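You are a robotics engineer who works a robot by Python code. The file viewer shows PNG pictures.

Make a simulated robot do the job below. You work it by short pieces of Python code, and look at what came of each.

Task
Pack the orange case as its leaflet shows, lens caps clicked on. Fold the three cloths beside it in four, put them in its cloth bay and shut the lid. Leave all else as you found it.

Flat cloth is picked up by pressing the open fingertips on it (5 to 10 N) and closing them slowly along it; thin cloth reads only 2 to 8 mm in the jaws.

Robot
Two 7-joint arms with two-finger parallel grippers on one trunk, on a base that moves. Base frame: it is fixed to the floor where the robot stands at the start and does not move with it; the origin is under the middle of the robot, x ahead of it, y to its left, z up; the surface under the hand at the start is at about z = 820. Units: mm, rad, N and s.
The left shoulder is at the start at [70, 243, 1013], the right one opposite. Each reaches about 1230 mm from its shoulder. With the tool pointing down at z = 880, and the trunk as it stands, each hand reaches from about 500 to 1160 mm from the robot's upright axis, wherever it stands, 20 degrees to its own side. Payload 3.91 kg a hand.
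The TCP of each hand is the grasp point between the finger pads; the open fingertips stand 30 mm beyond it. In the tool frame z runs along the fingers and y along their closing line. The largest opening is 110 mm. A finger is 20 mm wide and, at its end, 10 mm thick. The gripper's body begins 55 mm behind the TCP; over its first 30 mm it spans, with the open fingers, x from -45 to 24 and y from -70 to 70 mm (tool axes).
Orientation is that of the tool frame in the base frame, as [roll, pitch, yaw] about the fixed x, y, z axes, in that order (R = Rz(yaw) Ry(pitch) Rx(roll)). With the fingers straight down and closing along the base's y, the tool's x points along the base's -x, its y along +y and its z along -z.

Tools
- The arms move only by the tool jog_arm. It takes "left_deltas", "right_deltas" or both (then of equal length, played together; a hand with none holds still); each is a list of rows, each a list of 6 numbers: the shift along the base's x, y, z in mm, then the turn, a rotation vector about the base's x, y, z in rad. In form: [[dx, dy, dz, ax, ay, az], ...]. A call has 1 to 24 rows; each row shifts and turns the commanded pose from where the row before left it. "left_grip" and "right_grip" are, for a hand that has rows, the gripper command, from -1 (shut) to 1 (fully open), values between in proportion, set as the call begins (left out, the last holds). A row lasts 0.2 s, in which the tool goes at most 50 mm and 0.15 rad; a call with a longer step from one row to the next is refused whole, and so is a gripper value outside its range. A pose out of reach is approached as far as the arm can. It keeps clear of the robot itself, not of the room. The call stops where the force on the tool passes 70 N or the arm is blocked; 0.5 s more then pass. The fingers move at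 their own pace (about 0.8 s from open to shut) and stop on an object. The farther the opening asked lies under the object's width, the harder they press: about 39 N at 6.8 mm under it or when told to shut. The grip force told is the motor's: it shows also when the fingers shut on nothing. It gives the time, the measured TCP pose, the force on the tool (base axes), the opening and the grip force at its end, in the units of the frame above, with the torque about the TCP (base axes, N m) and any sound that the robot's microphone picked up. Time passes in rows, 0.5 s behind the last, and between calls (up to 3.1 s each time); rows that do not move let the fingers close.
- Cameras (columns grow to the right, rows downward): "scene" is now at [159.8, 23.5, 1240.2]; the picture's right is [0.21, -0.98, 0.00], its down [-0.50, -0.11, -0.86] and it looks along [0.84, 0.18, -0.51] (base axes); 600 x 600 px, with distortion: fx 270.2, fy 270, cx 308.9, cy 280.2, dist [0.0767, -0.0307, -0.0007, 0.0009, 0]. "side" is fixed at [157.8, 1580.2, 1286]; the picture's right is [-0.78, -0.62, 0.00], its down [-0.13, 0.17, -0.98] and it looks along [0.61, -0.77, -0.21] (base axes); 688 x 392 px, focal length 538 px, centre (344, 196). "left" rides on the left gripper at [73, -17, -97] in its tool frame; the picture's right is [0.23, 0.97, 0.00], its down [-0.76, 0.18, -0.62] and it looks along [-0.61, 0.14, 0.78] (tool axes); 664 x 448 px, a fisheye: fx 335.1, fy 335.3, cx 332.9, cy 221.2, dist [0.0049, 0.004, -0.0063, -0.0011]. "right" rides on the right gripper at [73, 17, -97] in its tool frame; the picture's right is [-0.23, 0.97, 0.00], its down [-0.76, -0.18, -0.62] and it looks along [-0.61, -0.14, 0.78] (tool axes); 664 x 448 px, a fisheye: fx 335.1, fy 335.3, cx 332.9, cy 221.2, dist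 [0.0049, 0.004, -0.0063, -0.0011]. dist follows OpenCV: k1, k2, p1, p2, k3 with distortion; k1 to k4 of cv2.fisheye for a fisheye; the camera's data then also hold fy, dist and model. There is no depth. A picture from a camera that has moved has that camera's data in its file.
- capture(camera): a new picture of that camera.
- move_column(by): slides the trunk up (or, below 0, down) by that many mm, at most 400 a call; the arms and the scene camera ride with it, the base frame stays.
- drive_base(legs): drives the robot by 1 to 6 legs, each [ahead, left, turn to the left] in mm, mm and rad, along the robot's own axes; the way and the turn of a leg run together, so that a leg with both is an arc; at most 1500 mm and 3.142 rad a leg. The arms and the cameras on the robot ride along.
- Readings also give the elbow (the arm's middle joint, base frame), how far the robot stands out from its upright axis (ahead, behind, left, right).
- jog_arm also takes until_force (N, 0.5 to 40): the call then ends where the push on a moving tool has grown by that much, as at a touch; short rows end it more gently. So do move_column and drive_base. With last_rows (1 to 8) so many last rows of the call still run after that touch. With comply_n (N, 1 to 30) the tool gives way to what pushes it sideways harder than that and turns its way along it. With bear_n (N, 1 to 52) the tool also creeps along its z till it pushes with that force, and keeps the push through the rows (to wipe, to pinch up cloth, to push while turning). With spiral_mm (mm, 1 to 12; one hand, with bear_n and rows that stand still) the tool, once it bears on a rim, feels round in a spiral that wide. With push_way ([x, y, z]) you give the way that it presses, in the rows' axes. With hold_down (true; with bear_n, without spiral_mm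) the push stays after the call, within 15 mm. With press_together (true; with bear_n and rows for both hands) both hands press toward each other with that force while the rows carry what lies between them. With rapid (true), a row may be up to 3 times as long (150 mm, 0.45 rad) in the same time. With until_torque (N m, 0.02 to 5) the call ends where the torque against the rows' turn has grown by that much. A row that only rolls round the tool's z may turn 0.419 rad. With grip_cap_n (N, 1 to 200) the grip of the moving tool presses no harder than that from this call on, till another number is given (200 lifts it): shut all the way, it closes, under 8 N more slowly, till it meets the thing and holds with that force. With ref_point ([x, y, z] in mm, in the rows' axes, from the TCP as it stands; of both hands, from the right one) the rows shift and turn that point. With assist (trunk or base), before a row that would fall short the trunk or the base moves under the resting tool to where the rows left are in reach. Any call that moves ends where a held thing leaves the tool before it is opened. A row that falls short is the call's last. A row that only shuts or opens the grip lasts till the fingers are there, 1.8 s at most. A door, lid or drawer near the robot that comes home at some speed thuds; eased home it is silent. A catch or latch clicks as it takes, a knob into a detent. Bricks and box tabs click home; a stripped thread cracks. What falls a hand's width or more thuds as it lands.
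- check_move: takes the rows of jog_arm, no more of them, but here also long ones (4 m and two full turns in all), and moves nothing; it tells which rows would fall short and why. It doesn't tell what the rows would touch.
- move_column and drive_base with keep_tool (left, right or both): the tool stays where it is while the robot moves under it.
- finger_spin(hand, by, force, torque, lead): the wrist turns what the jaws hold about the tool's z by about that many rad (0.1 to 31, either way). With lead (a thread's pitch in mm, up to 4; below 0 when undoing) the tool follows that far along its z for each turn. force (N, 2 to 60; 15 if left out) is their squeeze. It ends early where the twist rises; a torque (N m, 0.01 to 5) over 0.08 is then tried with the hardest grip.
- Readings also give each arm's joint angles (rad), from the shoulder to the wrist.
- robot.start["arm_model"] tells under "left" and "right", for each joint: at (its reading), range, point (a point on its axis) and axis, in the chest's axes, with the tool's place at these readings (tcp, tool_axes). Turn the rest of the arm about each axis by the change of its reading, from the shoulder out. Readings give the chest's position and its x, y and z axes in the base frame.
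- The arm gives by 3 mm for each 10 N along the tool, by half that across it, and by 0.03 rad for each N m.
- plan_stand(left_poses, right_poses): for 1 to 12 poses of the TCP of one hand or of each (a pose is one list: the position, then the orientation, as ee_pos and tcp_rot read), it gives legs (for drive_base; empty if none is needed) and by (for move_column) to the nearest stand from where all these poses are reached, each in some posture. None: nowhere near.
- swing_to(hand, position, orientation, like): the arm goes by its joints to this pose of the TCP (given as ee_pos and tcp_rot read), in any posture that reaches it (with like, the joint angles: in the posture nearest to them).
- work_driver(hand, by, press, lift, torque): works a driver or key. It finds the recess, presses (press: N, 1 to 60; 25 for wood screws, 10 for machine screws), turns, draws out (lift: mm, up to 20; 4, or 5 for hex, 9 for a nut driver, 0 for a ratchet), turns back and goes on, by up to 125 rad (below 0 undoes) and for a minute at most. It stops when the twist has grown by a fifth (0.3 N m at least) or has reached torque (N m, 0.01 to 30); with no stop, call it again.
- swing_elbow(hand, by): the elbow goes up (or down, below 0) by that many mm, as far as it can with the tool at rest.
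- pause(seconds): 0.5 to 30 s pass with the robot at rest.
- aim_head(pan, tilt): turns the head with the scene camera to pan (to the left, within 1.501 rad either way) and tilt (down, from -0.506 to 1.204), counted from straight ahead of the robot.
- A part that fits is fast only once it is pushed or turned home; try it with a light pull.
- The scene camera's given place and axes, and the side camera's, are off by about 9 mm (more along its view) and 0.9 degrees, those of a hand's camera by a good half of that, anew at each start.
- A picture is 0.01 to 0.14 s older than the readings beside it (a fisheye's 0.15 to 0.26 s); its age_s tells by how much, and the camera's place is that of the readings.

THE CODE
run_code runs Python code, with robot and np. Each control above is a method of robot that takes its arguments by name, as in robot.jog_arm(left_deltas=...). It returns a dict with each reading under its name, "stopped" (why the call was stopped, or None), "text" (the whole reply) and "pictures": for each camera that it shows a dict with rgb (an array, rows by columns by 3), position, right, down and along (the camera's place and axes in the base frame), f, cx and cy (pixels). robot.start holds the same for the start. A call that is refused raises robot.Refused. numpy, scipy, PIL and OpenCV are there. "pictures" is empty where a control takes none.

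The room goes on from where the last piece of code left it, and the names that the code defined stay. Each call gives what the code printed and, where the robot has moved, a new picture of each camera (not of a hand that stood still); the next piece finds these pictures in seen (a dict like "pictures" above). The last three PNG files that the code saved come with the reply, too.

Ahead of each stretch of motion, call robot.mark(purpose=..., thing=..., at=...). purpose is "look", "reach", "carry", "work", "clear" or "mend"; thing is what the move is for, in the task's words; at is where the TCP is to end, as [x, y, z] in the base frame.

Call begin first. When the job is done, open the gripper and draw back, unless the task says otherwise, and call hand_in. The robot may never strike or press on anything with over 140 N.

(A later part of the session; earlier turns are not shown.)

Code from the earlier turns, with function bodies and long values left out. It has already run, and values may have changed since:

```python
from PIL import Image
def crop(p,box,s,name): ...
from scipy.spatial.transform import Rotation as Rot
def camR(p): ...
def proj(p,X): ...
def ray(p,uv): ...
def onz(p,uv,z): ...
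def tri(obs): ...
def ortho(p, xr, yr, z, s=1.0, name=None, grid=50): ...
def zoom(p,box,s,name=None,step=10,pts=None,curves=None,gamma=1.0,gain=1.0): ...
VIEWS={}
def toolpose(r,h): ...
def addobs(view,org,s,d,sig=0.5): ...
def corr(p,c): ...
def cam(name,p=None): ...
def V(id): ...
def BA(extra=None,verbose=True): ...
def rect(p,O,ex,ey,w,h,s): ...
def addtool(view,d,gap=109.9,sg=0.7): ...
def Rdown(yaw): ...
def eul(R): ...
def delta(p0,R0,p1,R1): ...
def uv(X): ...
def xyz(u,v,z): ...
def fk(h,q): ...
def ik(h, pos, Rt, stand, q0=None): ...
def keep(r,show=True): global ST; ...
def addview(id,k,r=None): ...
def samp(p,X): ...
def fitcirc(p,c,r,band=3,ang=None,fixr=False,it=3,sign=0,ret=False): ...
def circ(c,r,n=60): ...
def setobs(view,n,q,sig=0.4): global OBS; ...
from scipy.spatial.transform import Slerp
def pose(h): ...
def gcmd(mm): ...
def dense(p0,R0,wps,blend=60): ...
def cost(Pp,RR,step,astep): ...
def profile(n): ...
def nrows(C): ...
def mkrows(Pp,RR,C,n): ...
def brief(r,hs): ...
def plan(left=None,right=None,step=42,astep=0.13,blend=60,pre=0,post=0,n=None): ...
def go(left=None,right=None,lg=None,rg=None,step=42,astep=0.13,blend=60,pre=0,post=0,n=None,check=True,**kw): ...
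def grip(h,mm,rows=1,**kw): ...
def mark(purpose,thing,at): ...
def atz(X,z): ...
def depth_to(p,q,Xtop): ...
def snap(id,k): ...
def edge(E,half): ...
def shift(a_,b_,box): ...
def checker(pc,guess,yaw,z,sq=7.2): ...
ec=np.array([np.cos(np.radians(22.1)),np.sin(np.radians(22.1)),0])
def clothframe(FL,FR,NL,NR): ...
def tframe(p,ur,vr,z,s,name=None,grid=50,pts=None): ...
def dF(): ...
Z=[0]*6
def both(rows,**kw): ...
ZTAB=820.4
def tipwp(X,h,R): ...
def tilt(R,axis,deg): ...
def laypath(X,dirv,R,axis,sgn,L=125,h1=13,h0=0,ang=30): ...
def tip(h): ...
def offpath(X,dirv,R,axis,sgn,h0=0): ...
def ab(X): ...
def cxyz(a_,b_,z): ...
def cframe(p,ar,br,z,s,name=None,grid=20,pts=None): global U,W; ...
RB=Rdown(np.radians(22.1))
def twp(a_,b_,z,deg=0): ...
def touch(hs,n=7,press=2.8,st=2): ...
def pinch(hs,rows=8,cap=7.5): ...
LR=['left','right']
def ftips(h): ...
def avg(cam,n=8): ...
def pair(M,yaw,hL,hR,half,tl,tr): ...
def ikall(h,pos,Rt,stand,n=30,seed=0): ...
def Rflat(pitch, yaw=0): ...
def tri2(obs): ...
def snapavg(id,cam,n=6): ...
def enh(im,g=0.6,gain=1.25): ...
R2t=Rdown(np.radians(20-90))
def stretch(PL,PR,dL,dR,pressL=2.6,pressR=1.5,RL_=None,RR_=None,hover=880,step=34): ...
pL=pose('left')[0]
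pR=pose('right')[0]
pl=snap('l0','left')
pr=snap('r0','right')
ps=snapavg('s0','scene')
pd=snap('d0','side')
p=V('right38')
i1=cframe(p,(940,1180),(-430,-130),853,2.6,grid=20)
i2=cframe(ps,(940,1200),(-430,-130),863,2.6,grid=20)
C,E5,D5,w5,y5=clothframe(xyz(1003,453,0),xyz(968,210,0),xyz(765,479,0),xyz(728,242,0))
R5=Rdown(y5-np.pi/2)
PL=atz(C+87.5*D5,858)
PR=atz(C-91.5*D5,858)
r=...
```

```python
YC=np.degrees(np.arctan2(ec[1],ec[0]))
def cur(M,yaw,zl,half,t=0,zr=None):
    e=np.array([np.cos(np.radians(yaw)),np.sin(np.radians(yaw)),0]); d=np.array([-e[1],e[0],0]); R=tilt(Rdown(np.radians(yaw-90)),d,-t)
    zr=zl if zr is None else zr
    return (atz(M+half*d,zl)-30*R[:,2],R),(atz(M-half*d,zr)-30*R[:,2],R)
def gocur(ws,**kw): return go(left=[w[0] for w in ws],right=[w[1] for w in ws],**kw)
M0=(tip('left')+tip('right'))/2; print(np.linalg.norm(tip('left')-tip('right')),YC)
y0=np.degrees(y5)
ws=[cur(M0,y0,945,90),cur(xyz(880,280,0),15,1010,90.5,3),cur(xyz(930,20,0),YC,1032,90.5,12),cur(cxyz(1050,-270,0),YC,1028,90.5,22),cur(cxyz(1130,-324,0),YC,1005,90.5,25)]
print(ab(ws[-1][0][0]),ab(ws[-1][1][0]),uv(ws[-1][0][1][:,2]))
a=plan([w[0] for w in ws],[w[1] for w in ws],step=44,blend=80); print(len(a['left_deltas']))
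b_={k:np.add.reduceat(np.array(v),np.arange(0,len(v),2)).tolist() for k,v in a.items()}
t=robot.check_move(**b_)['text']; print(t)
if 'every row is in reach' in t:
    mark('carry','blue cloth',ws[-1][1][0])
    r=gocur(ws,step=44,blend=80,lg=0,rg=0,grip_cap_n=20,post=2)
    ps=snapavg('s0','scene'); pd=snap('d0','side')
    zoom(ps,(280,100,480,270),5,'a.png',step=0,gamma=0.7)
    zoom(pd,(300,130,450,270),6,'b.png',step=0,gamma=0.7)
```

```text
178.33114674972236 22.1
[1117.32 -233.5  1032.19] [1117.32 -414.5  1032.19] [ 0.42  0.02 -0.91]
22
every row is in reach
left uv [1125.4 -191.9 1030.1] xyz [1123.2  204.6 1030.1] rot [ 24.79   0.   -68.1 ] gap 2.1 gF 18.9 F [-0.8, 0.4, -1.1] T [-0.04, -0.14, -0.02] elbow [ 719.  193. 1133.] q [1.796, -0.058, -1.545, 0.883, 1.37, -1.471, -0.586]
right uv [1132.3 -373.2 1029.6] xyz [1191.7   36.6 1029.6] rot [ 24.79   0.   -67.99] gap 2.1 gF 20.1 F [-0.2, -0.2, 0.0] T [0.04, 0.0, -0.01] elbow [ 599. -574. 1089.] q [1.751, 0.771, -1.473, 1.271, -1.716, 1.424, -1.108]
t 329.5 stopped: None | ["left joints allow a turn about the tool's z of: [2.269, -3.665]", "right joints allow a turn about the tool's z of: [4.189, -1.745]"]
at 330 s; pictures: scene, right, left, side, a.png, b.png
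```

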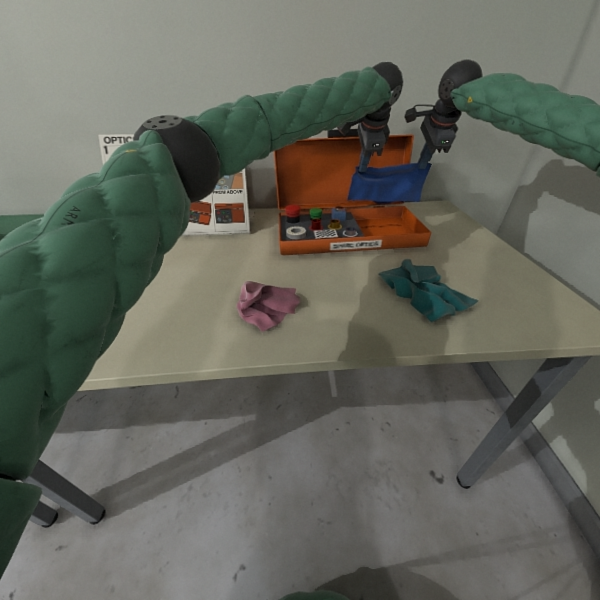

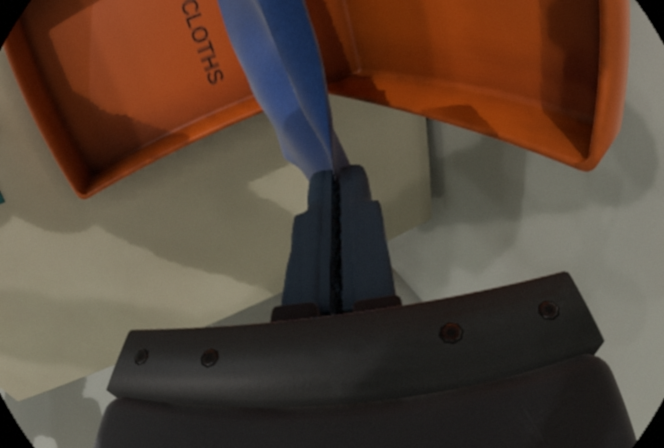

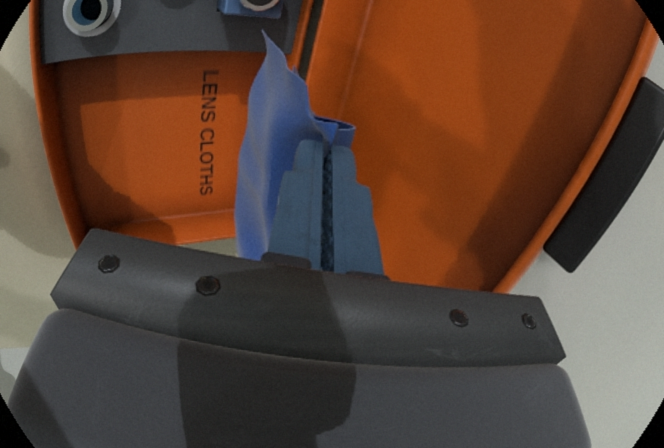

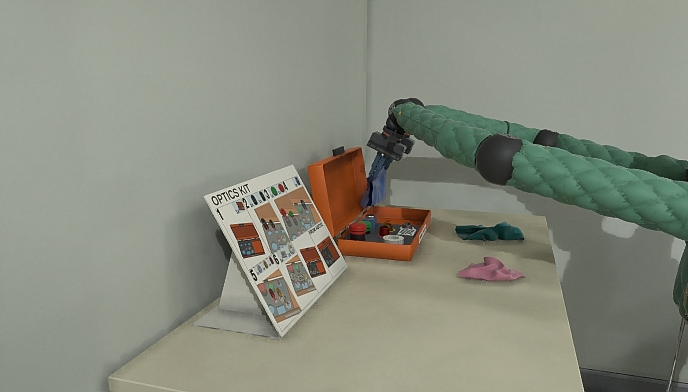

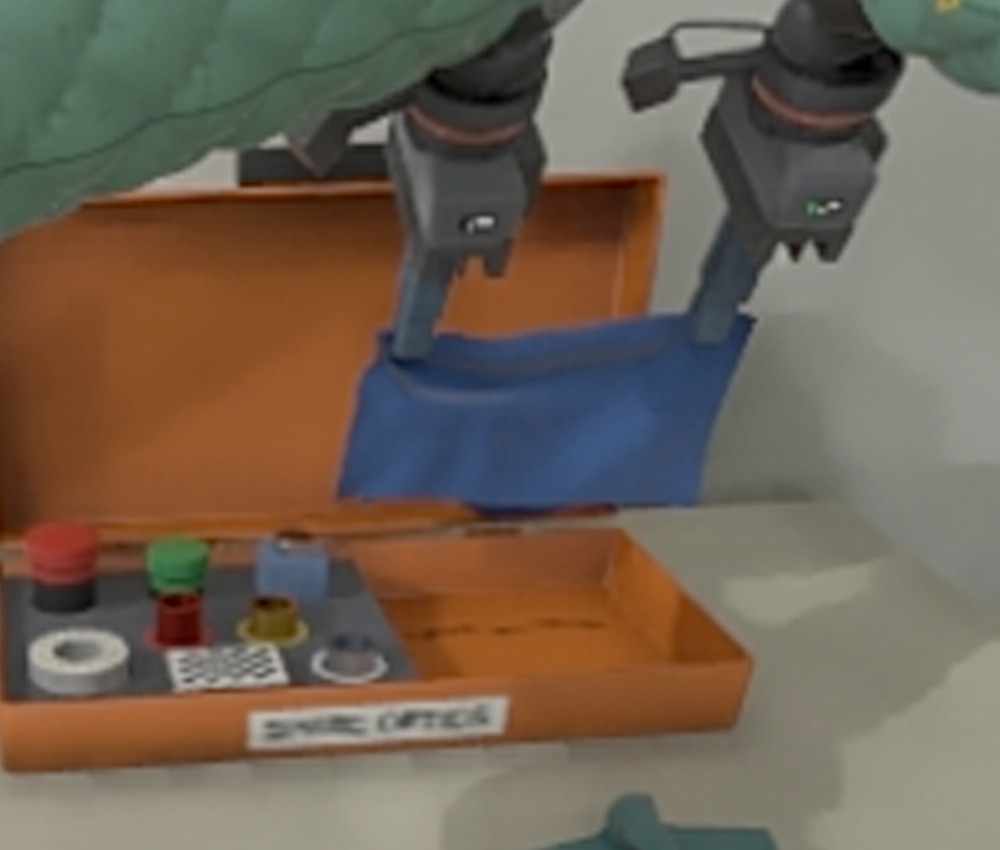

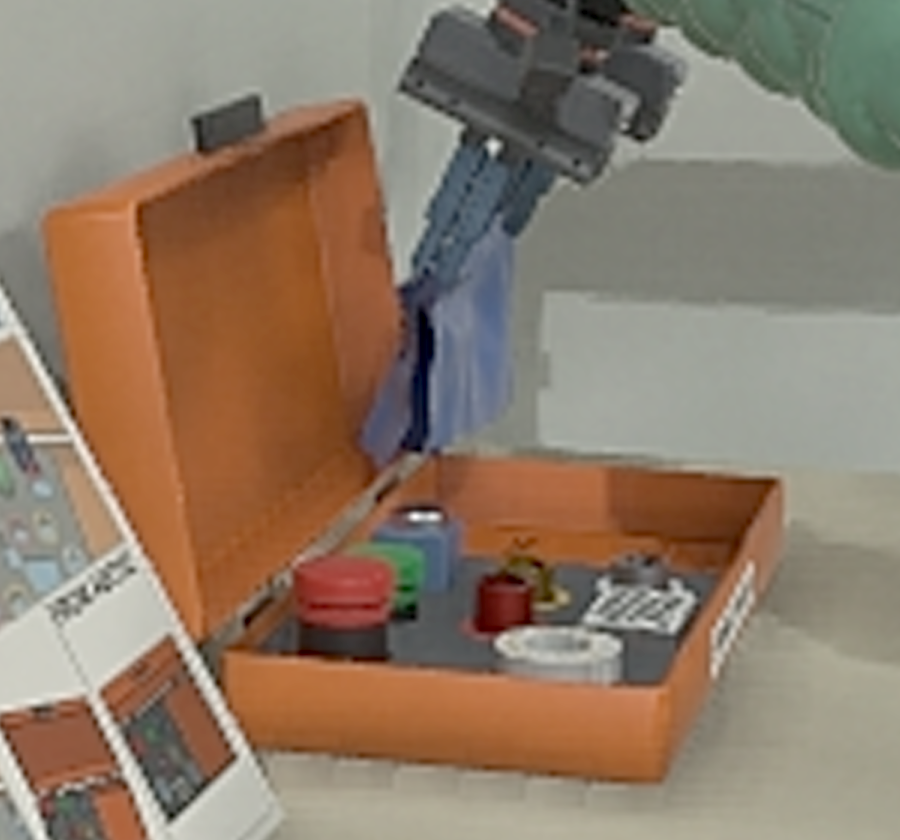

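```python
ws=[cur(cxyz(1150,-324,0),YC,988,90.5,25),cur(cxyz(1140,-324,0),YC,958,90.5,25,zr=962),cur(cxyz(1118,-324,0),YC,928,90.5,26,zr=934),cur(cxyz(1060,-324,0),YC,882,90,28,zr=893),cur(cxyz(1004,-324,0),YC,862,88,30,zr=875)]
mark('work','blue cloth',ws[-1][1][0])
r=gocur(ws,step=16,blend=25,post=1)
pl=snap('l0','left'); pr=snap('r0','right'); ps=snapavg('s0','scene'); pd=snap('d0','side')
zoom(ps,(320,170,480,280),6,'a.png',step=0,gamma=0.7)
zoom(pd,(330,170,470,270),6,'b.png',step=0,gamma=0.7)
```

```text
left uv [ 996.4 -199.   888.1] xyz [1004.4  153.8  888.1] rot [ 30.    0.  -68.1] gap 2.1 gF 19.4 F [-0.6, 0.3, -1.1] T [-0.01, -0.14, -0.03] elbow [ 732.  276. 1086.] q [1.714, 0.098, -1.665, 1.428, 1.197, -1.407, -0.154]
right uv [1003.4 -375.7  901.1] xyz [1071.4   -9.9  901.1] rot [ 29.89   0.17 -67.81] gap 2.1 gF 20.2 F [-0.2, -0.4, 0.2] T [0.06, 0.01, 0.01] elbow [ 496. -671. 1028.] q [1.616, 1.04, -1.51, 1.752, -1.869, 1.253, -0.859]
t 333.4 stopped: None | ["left joints allow a turn about the tool's z of: [2.793, -3.84]", "right joints allow a turn about the tool's z of: [3.84, -2.094]"]
at 333 s; pictures: scene, right, left, side, a.png, b.png
```

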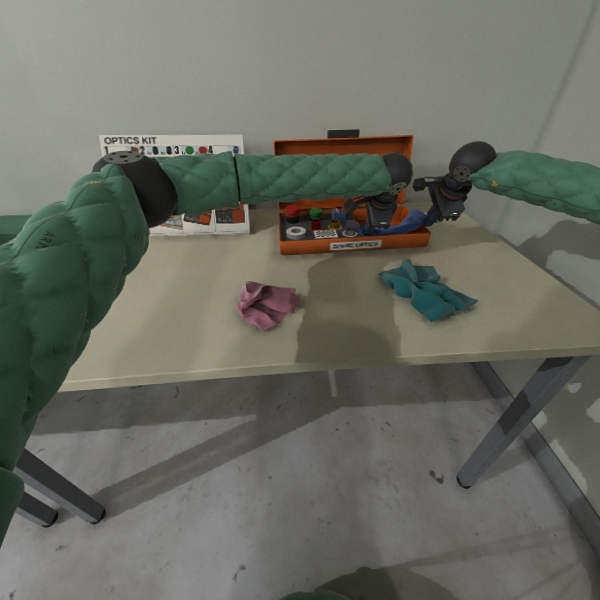

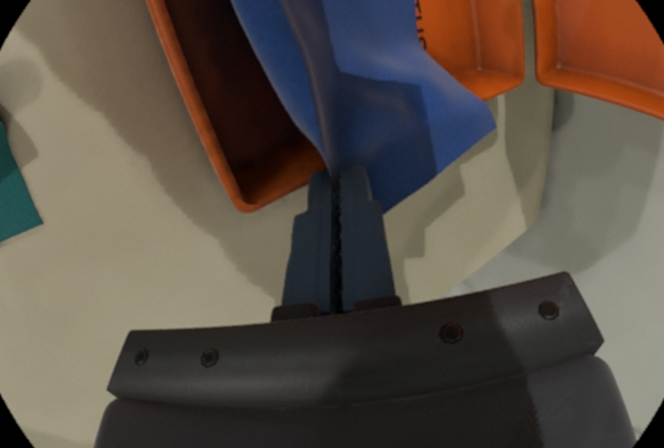

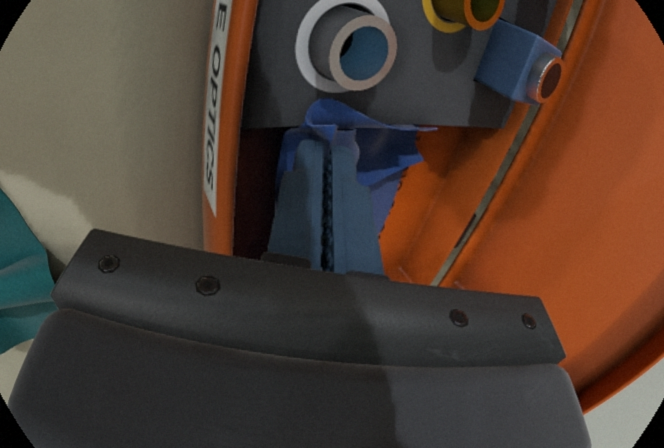

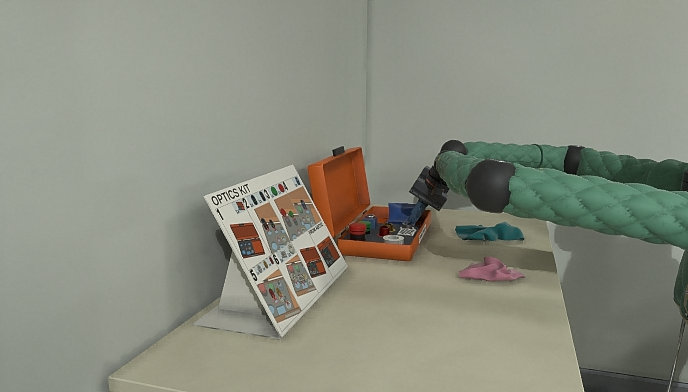

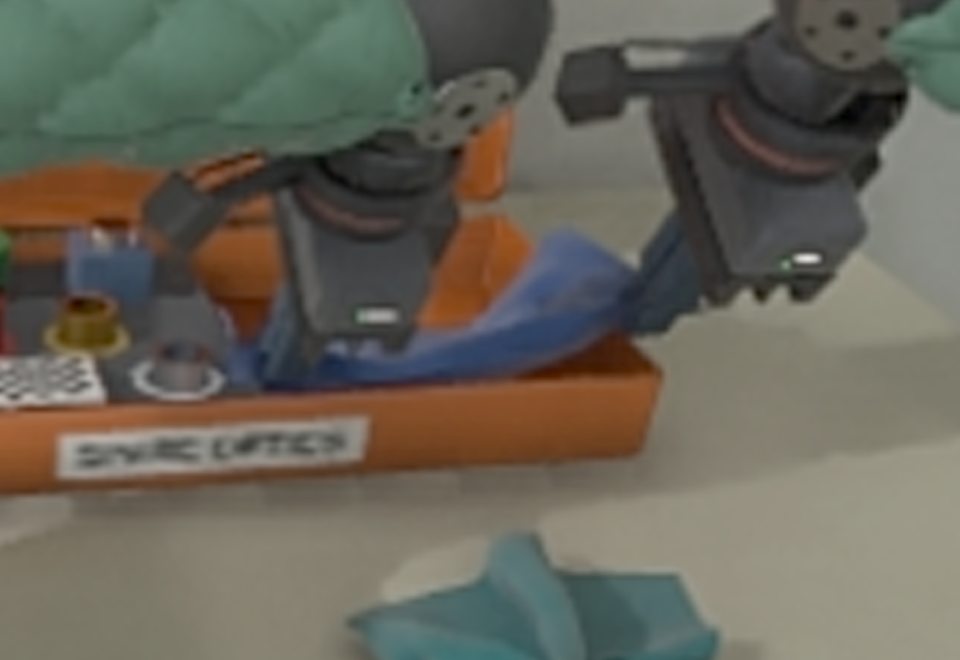

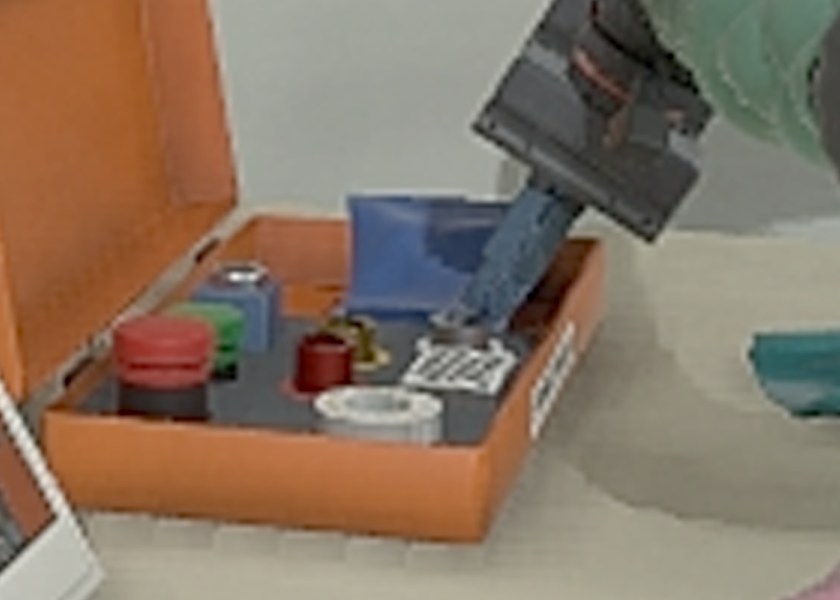

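```python
pl=snapavg('l0','left'); pr=snapavg('r0','right')
Image.fromarray(enh(zoom(pl,(240,60,480,270),4.5,step=0),0.55,1.3)).save('a.png')
Image.fromarray(enh(np.hstack([cframe(pr,(950,1180),(-470,-300),866,3.2,grid=20),cframe(pl,(950,1180),(-330,-160),840,3.2,grid=20)]),0.55,1.3)).save('b.png')
for nm,o in [('farR',[(pr,(495,128)),(pd,(388,202.7))]),('farR',[(pr,(495,128)),(ps,(415,208))])]:
    X,e=tri2(o); print(nm,ab(X).round(1),e)
```

```text
farR [1115.6 -425.6  873.7] [0.3, 0.3]
farR [1116.5 -424.3  873.7] [1.6, 1.6]
at 333 s; pictures: a.png, b.png
```

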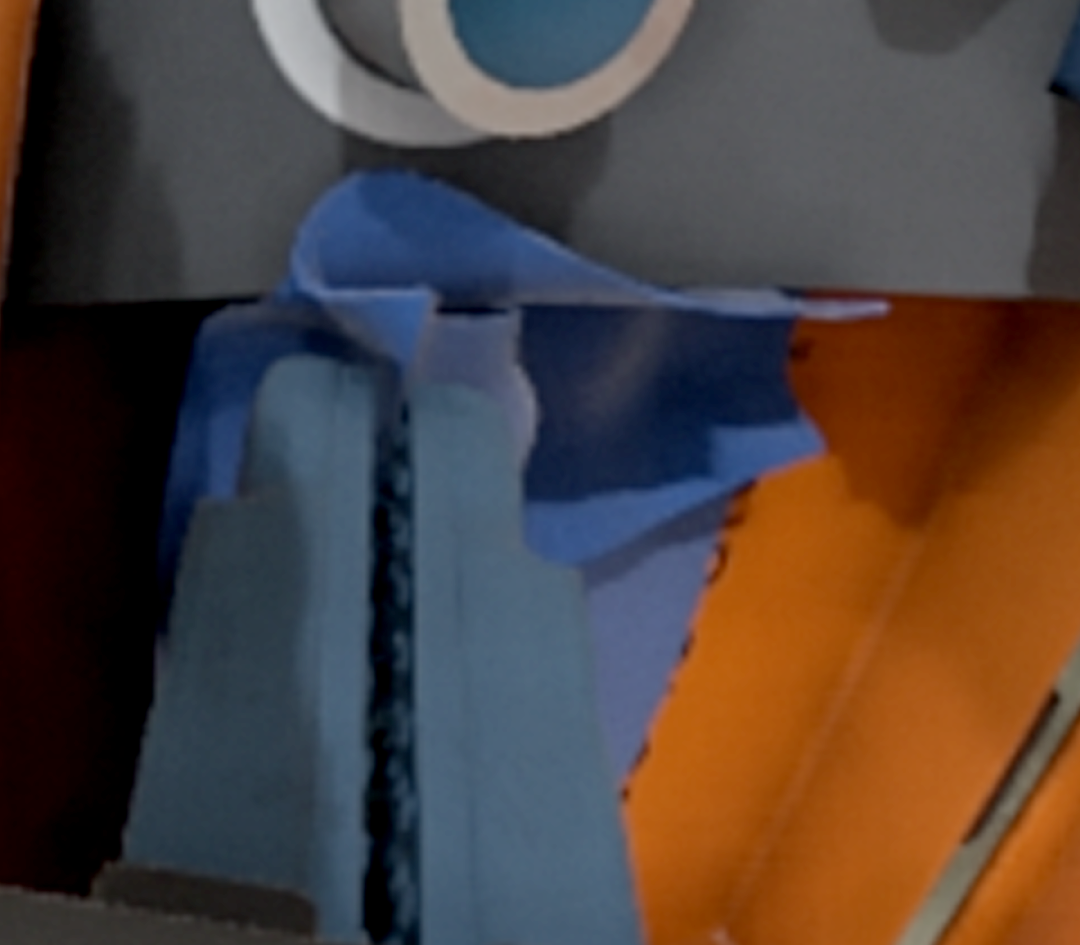

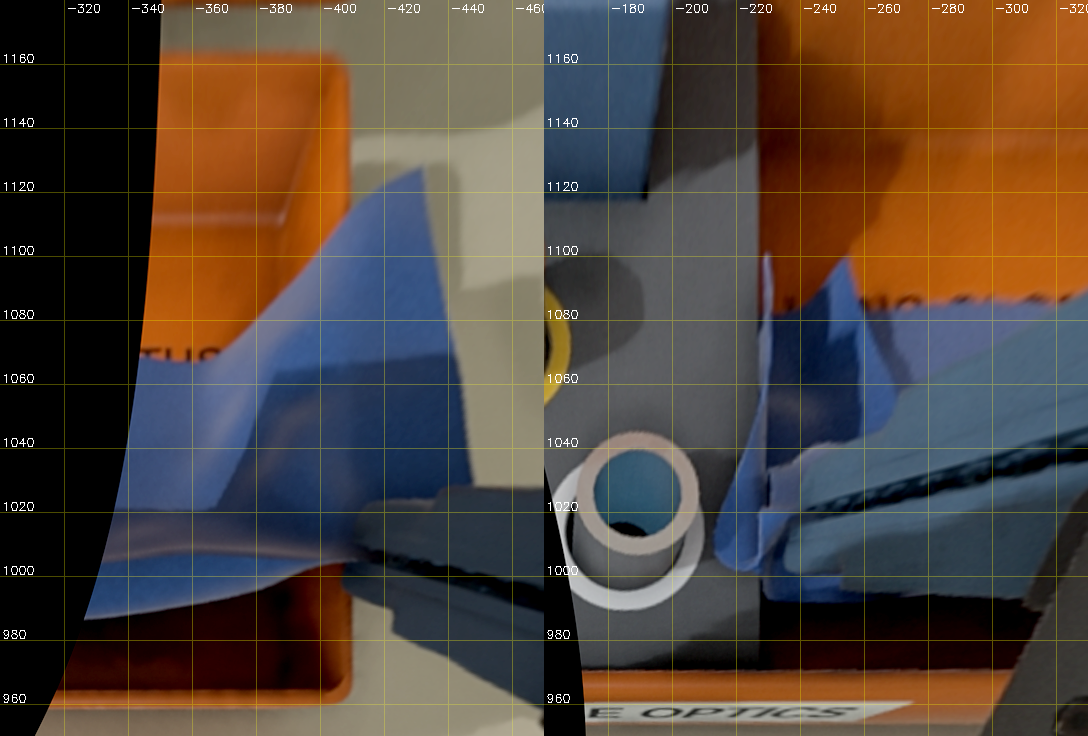

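```python
pR,RR_=pose('right')
def rwp(a_,b_,z,t,yaw=0):
    R=tilt(tilt(RB,ec,t),[0,0,1],yaw); return (cxyz(a_,b_,z)-30*R[:,2],R)
w1=(pR-28*RR_[:,2]+[0,0,6],RR_)
w3=rwp(1058,-468,905,48)
Rm=Slerp([0,1],Rot.from_matrix([RR_,w3[1]]))(0.5).as_matrix()
w2=(cxyz(1015,-455,928)-30*Rm[:,2],Rm)
print(uv(w3[1][:,2]).round(2))
mark('reach','blue cloth',w3[0])
r=keep(robot.jog_arm(right_deltas=[Z,Z],right_grip=gcmd(18),grip_cap_n=200),False)
r=go(right=[w1,w2,w3],step=20,astep=0.145,blend=25,post=2)
pr=snapavg('r0','right'); ps=snapavg('s0','scene'); pd=snapavg('d0','side')
zoom(ps,(350,170,510,280),6,'a.png',step=0,gamma=0.7)
zoom(pd,(350,170,470,260),7,'b.png',step=0,gamma=0.7)
```

```text
[-0.03  0.74 -0.67]
right uv [1075.5 -451.4  924.1] xyz [1165.   -56.3  924.1] rot [47.88  0.11 22.21] gap 17.8 gF 0.0 F [-0.3, -0.6, -0.2] T [0.12, -0.03, -0.11] elbow [ 575. -606.  987.] q [1.477, 0.85, -1.251, 0.991, -0.93, 1.627, -2.972]
t 337.7 stopped: None | ["right joints allow a turn about the tool's z of: [6.283, 0.0]"]
at 338 s; pictures: scene, right, side, a.png, b.png
```

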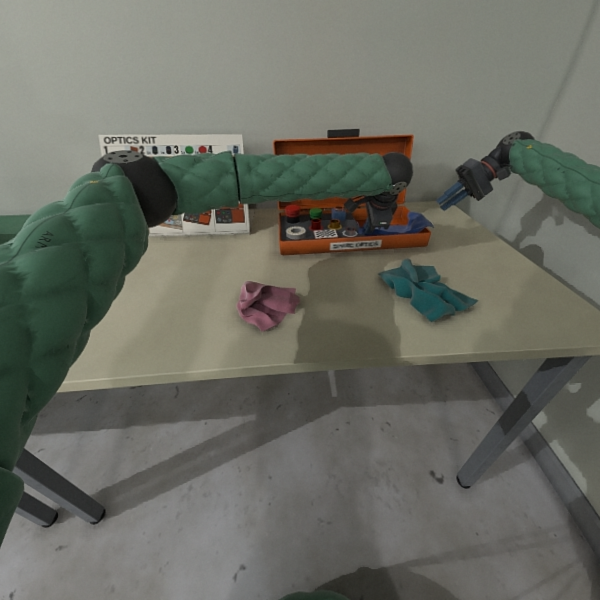

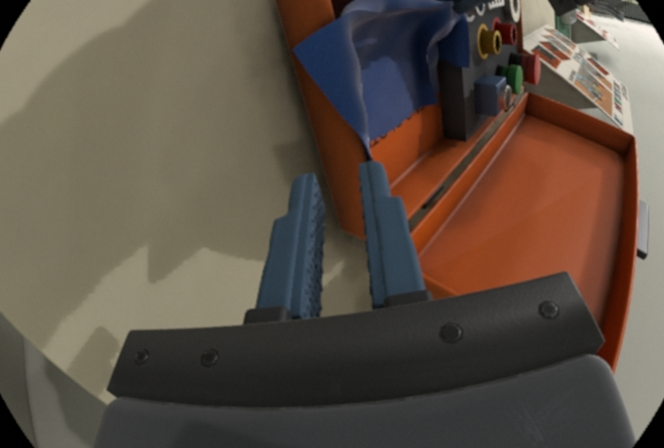

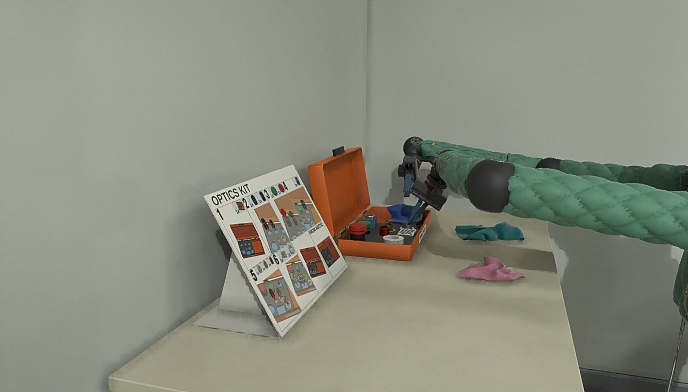

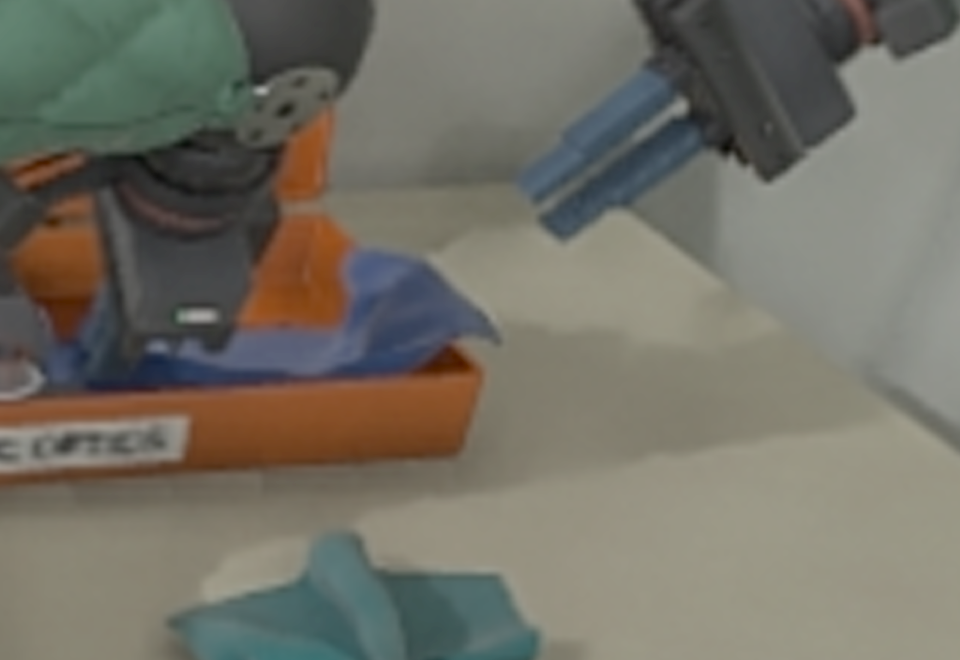

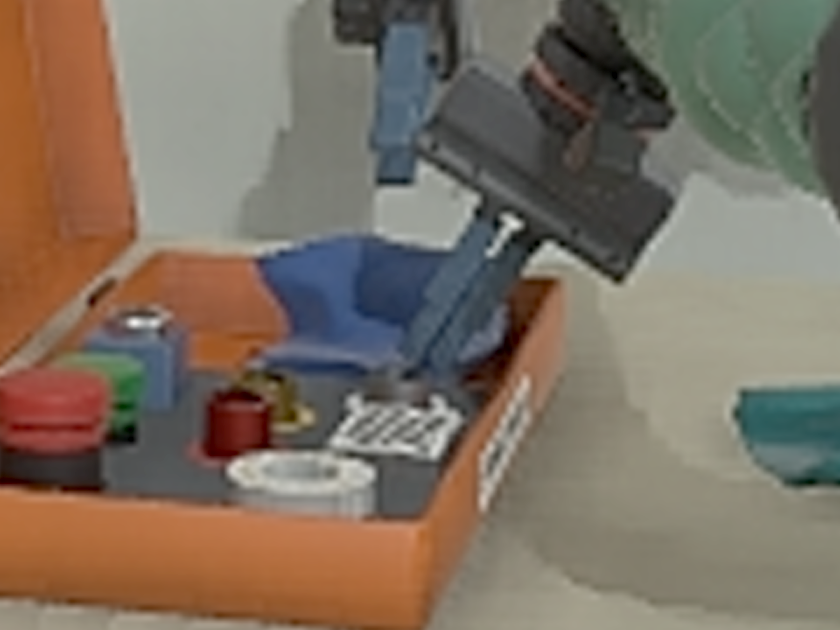

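```python
Image.fromarray(enh(zoom(pr,(270,0,480,180),5,step=10),0.55,1.3)).save('a.png')
Image.fromarray(enh(zoom(ps,(385,200,445,245),16,step=5),0.55,1.3)).save('b.png')
X,e=tri2([(pr,(294,50)),(ps,(433,227))]); print(ab(X).round(1),e)
# epipolar points of the edge: rays from the right camera, tested against heights
for q in [(294,50),(315,75),(335,102),(355,130),(368,148)]:
    print(q,[ab(onz(pr,np.array([q],float),z)).round() [:2].tolist() for z in (860,870,880,890)])
print(ab(pr['position']))
```

```text
[1003.3 -434.3  857.9] [0.1, 0.1]
(294, 50) [[1003.0, -436.0], [1001.0, -444.0], [1000.0, -452.0], [998.0, -460.0]]
(315, 75) [[1021.0, -426.0], [1018.0, -435.0], [1015.0, -444.0], [1012.0, -453.0]]
(335, 102) [[1041.0, -417.0], [1037.0, -426.0], [1032.0, -436.0], [1028.0, -445.0]]
(355, 130) [[1065.0, -405.0], [1059.0, -415.0], [1053.0, -426.0], [1047.0, -436.0]]
(368, 148) [[1083.0, -396.0], [1076.0, -407.0], [1068.0, -418.0], [1061.0, -429.0]]
[ 979.99 -549.97  999.46]
at 338 s; pictures: a.png, b.png
```

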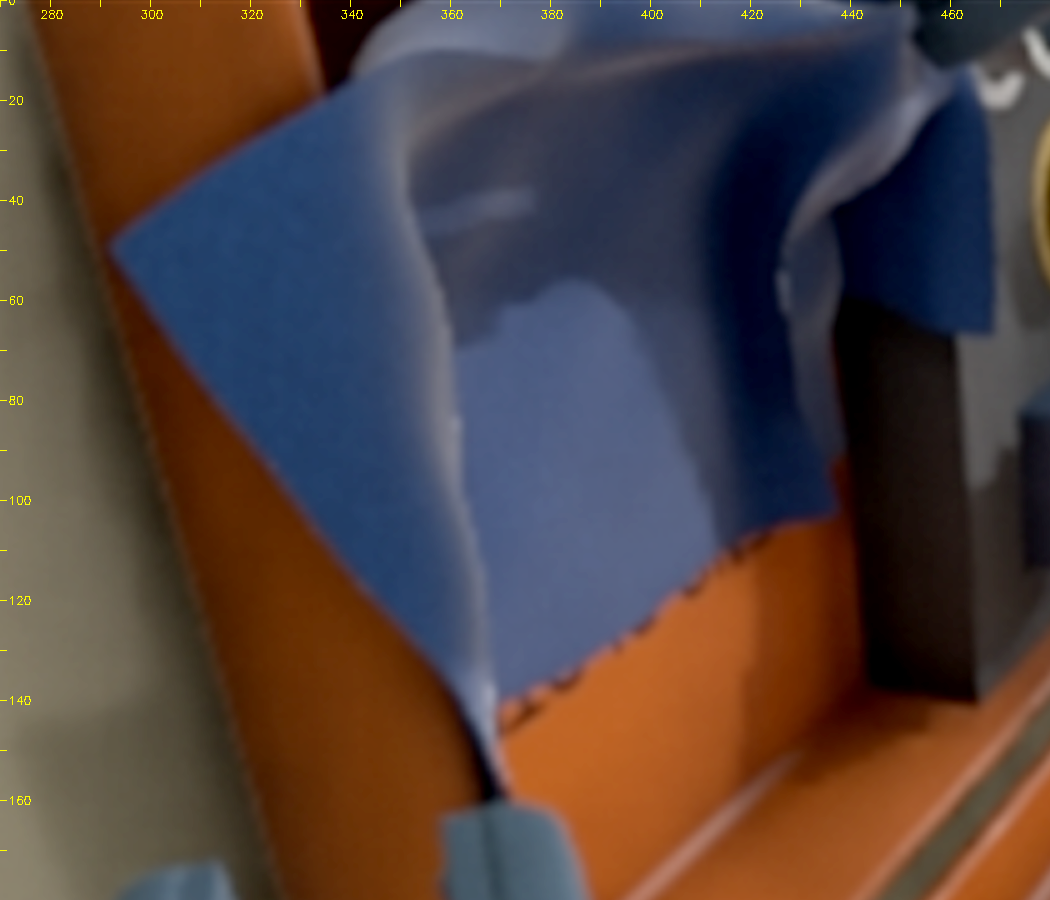

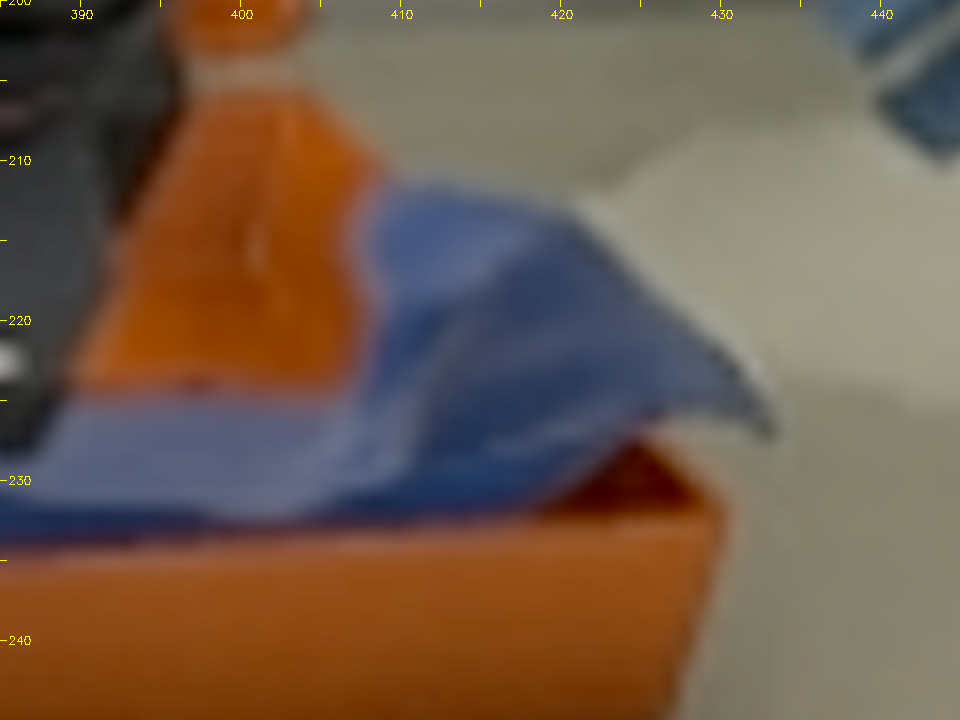

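```python
def match(p1,c1,p2,c2):
    c2=np.array(c2,float); t=np.linspace(0,len(c2)-1,200); C2=np.stack([np.interp(t,np.arange(len(c2)),c2[:,k]) for k in range(2)],-1)
    for q in c1:
        res=[tri2([(p1,q),(p2,q2)]) for q2 in C2]; i=int(np.argmin([e[0] for X,e in res])); print(q,C2[i].round(1),ab(res[i][0]).round(1),res[i][1])
match(pr,[(294,50),(315,75),(335,102),(355,130),(362,141),(368,152)],ps,[(433,227),(430,221.5),(425,217.5),(420.8,213.3),(415,212),(409,211.5)])
for o in [[(ps,(420.8,213.3)),(pd,(400,203.6))],[(ps,(409,211.5)),(pd,(387,207))]]:
    X,e=tri2(o); print(ab(X).round(1),e)
print(proj(ps,np.array([cxyz(962,-407,863),cxyz(1168,-407,863)])),proj(pr,np.array([cxyz(1000,-407,863),cxyz(1060,-407,863),cxyz(1100,-407,863)])))
```

```text
(294, 50) [433. 227.] [1003.3 -434.3  857.9] [0.1, 0.1]
(315, 75) [430.4 222.3] [1019.  -431.5  865.9] [0.1, 0.1]
(335, 102) [426.6 218.8] [1036.6 -426.4  870.1] [0.1, 0.1]
(355, 130) [422.3 214.8] [1056.2 -420.4  874.9] [0.0, 0.0]
(362, 141) [420.8 213.3] [1064.  -418.6  876.7] [0.1, 0.1]
(368, 152) [417.8 212.6] [1074.3 -413.6  875.1] [0.1, 0.1]
[1071.8 -422.6  873.5] [0.2, 0.2]
[1114.3 -403.7  862.8] [0.2, 0.2]
[[430.68 232.2 ]
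 [403.97 205.39]] [[333.59  31.07]
 [355.05 124.32]
 [366.2  177.33]]
at 338 s; pictures: none, as the robot has not moved
```

```python
G=rwp(1053,-403.5,874,55,-5)
pre_=(G[0]-32*G[1][:,2]+[0,0,-3],G[1])
a=plan(right=[pre_,G],step=12,blend=12); print(robot.check_move(**a)['text'])
mark('reach','blue cloth',G[0])
r=go(right=[pre_,G],rg=50,step=12,astep=0.08,blend=12,post=2)
pr=snapavg('r0','right'); ps=snapavg('s0','scene')
Image.fromarray(enh(zoom(pr,(200,0,560,280),3,step=0),0.55,1.3)).save('a.png')
Image.fromarray(enh(zoom(ps,(385,190,465,250),12,step=0),0.55,1.3)).save('b.png')
```

```text
every row is in reach
right uv [1065.8 -389.   891.5] xyz [1134.6   -1.   891.5] rot [54.69  0.23 17.11] gap 50.0 gF 0.1 F [-0.2, -0.7, -0.2] T [0.13, -0.02, -0.1] elbow [ 557. -620.  951.] q [1.368, 0.883, -1.197, 1.162, -0.867, 1.421, -2.862]
t 339.8 stopped: None | ["right joints allow a turn about the tool's z of: [6.283, -0.175]"]
at 340 s; pictures: scene, right, side, a.png, b.png
```

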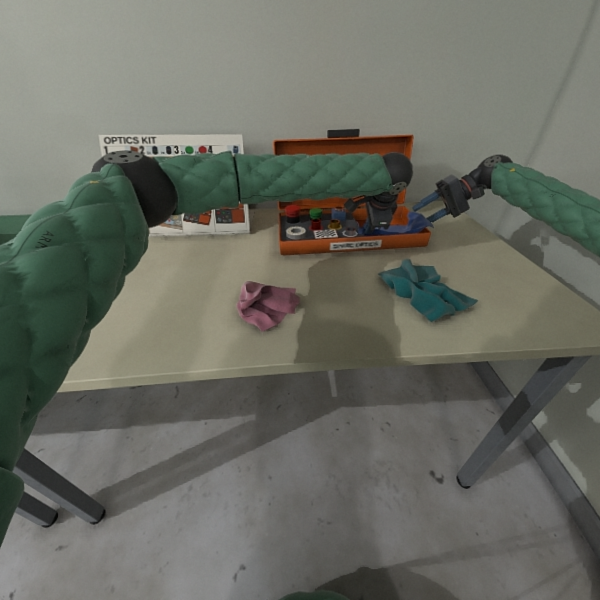

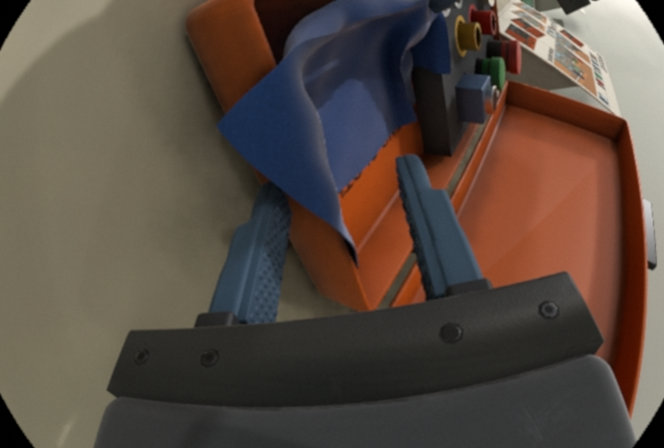

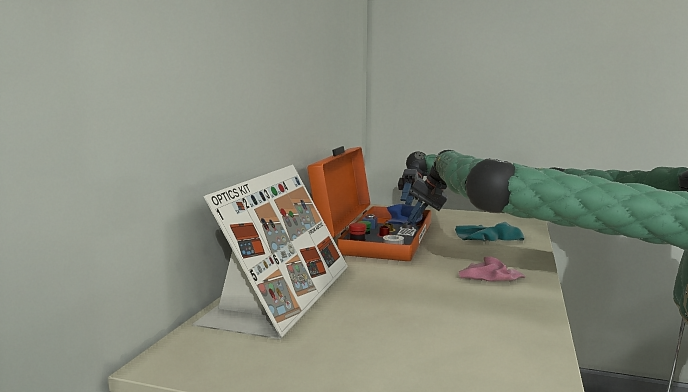

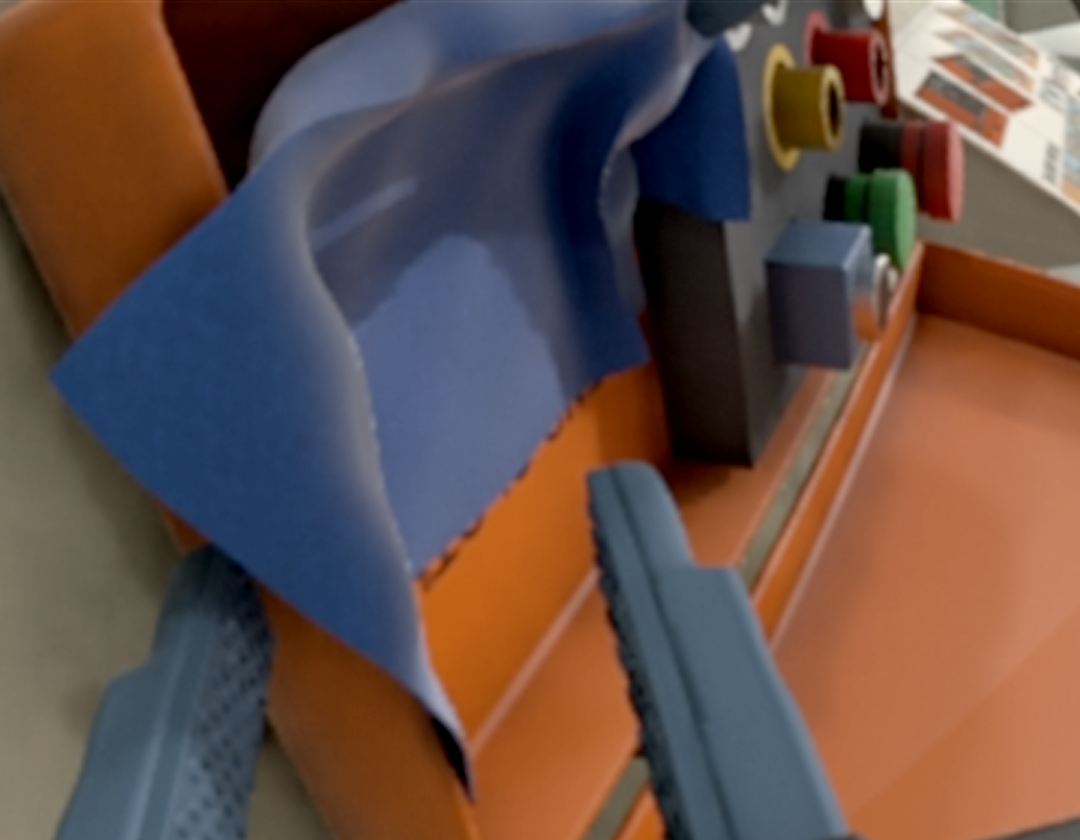

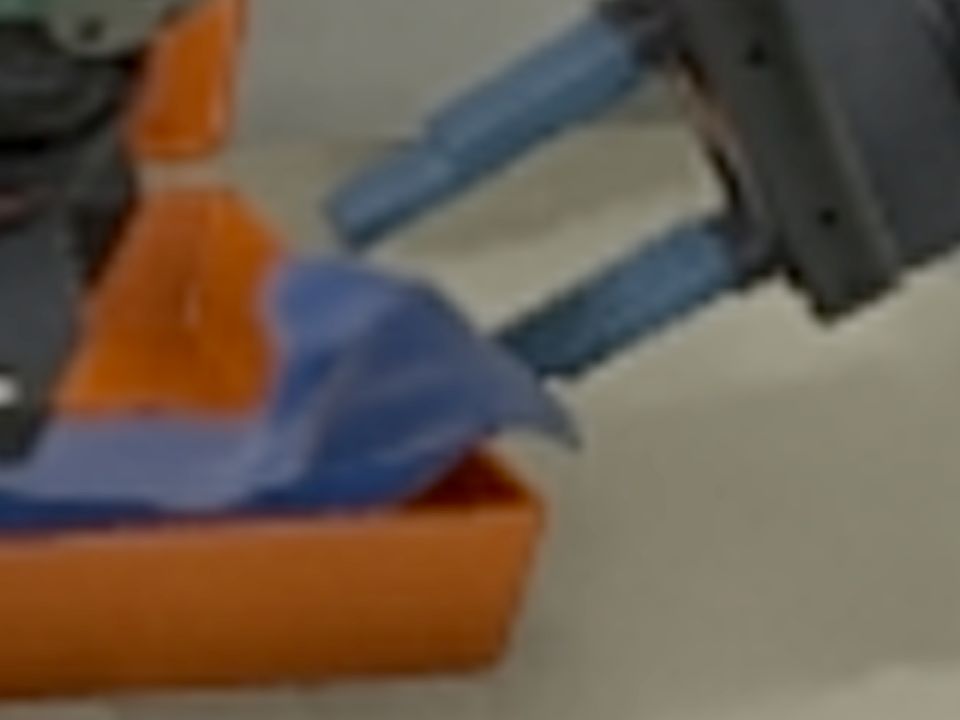

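```python
mark('work','blue cloth',pose('right')[0])
r=pinch(['right'],rows=3,cap=20)
pr=snapavg('r0','right'); ps=snapavg('s0','scene')
Image.fromarray(enh(zoom(pr,(200,0,560,280),3,step=0),0.55,1.3)).save('a.png')
Image.fromarray(enh(zoom(ps,(385,190,465,250),12,step=0),0.55,1.3)).save('b.png')
```

```text
right uv [1065.2 -389.9  892.1] xyz [1134.3   -2.1  892.1] rot [54.92 -0.11 17.39] gap 2.1 gF 20.3 F [-0.1, -4.3, 1.9] T [0.06, -0.02, -0.08] elbow [ 557. -620.  950.] q [1.367, 0.883, -1.194, 1.161, -0.867, 1.424, -2.869]
t 343.0 stopped: None | ["right joints allow a turn about the tool's z of: [6.283, -0.175]"]
at 343 s; pictures: scene, right, side, a.png, b.png
```

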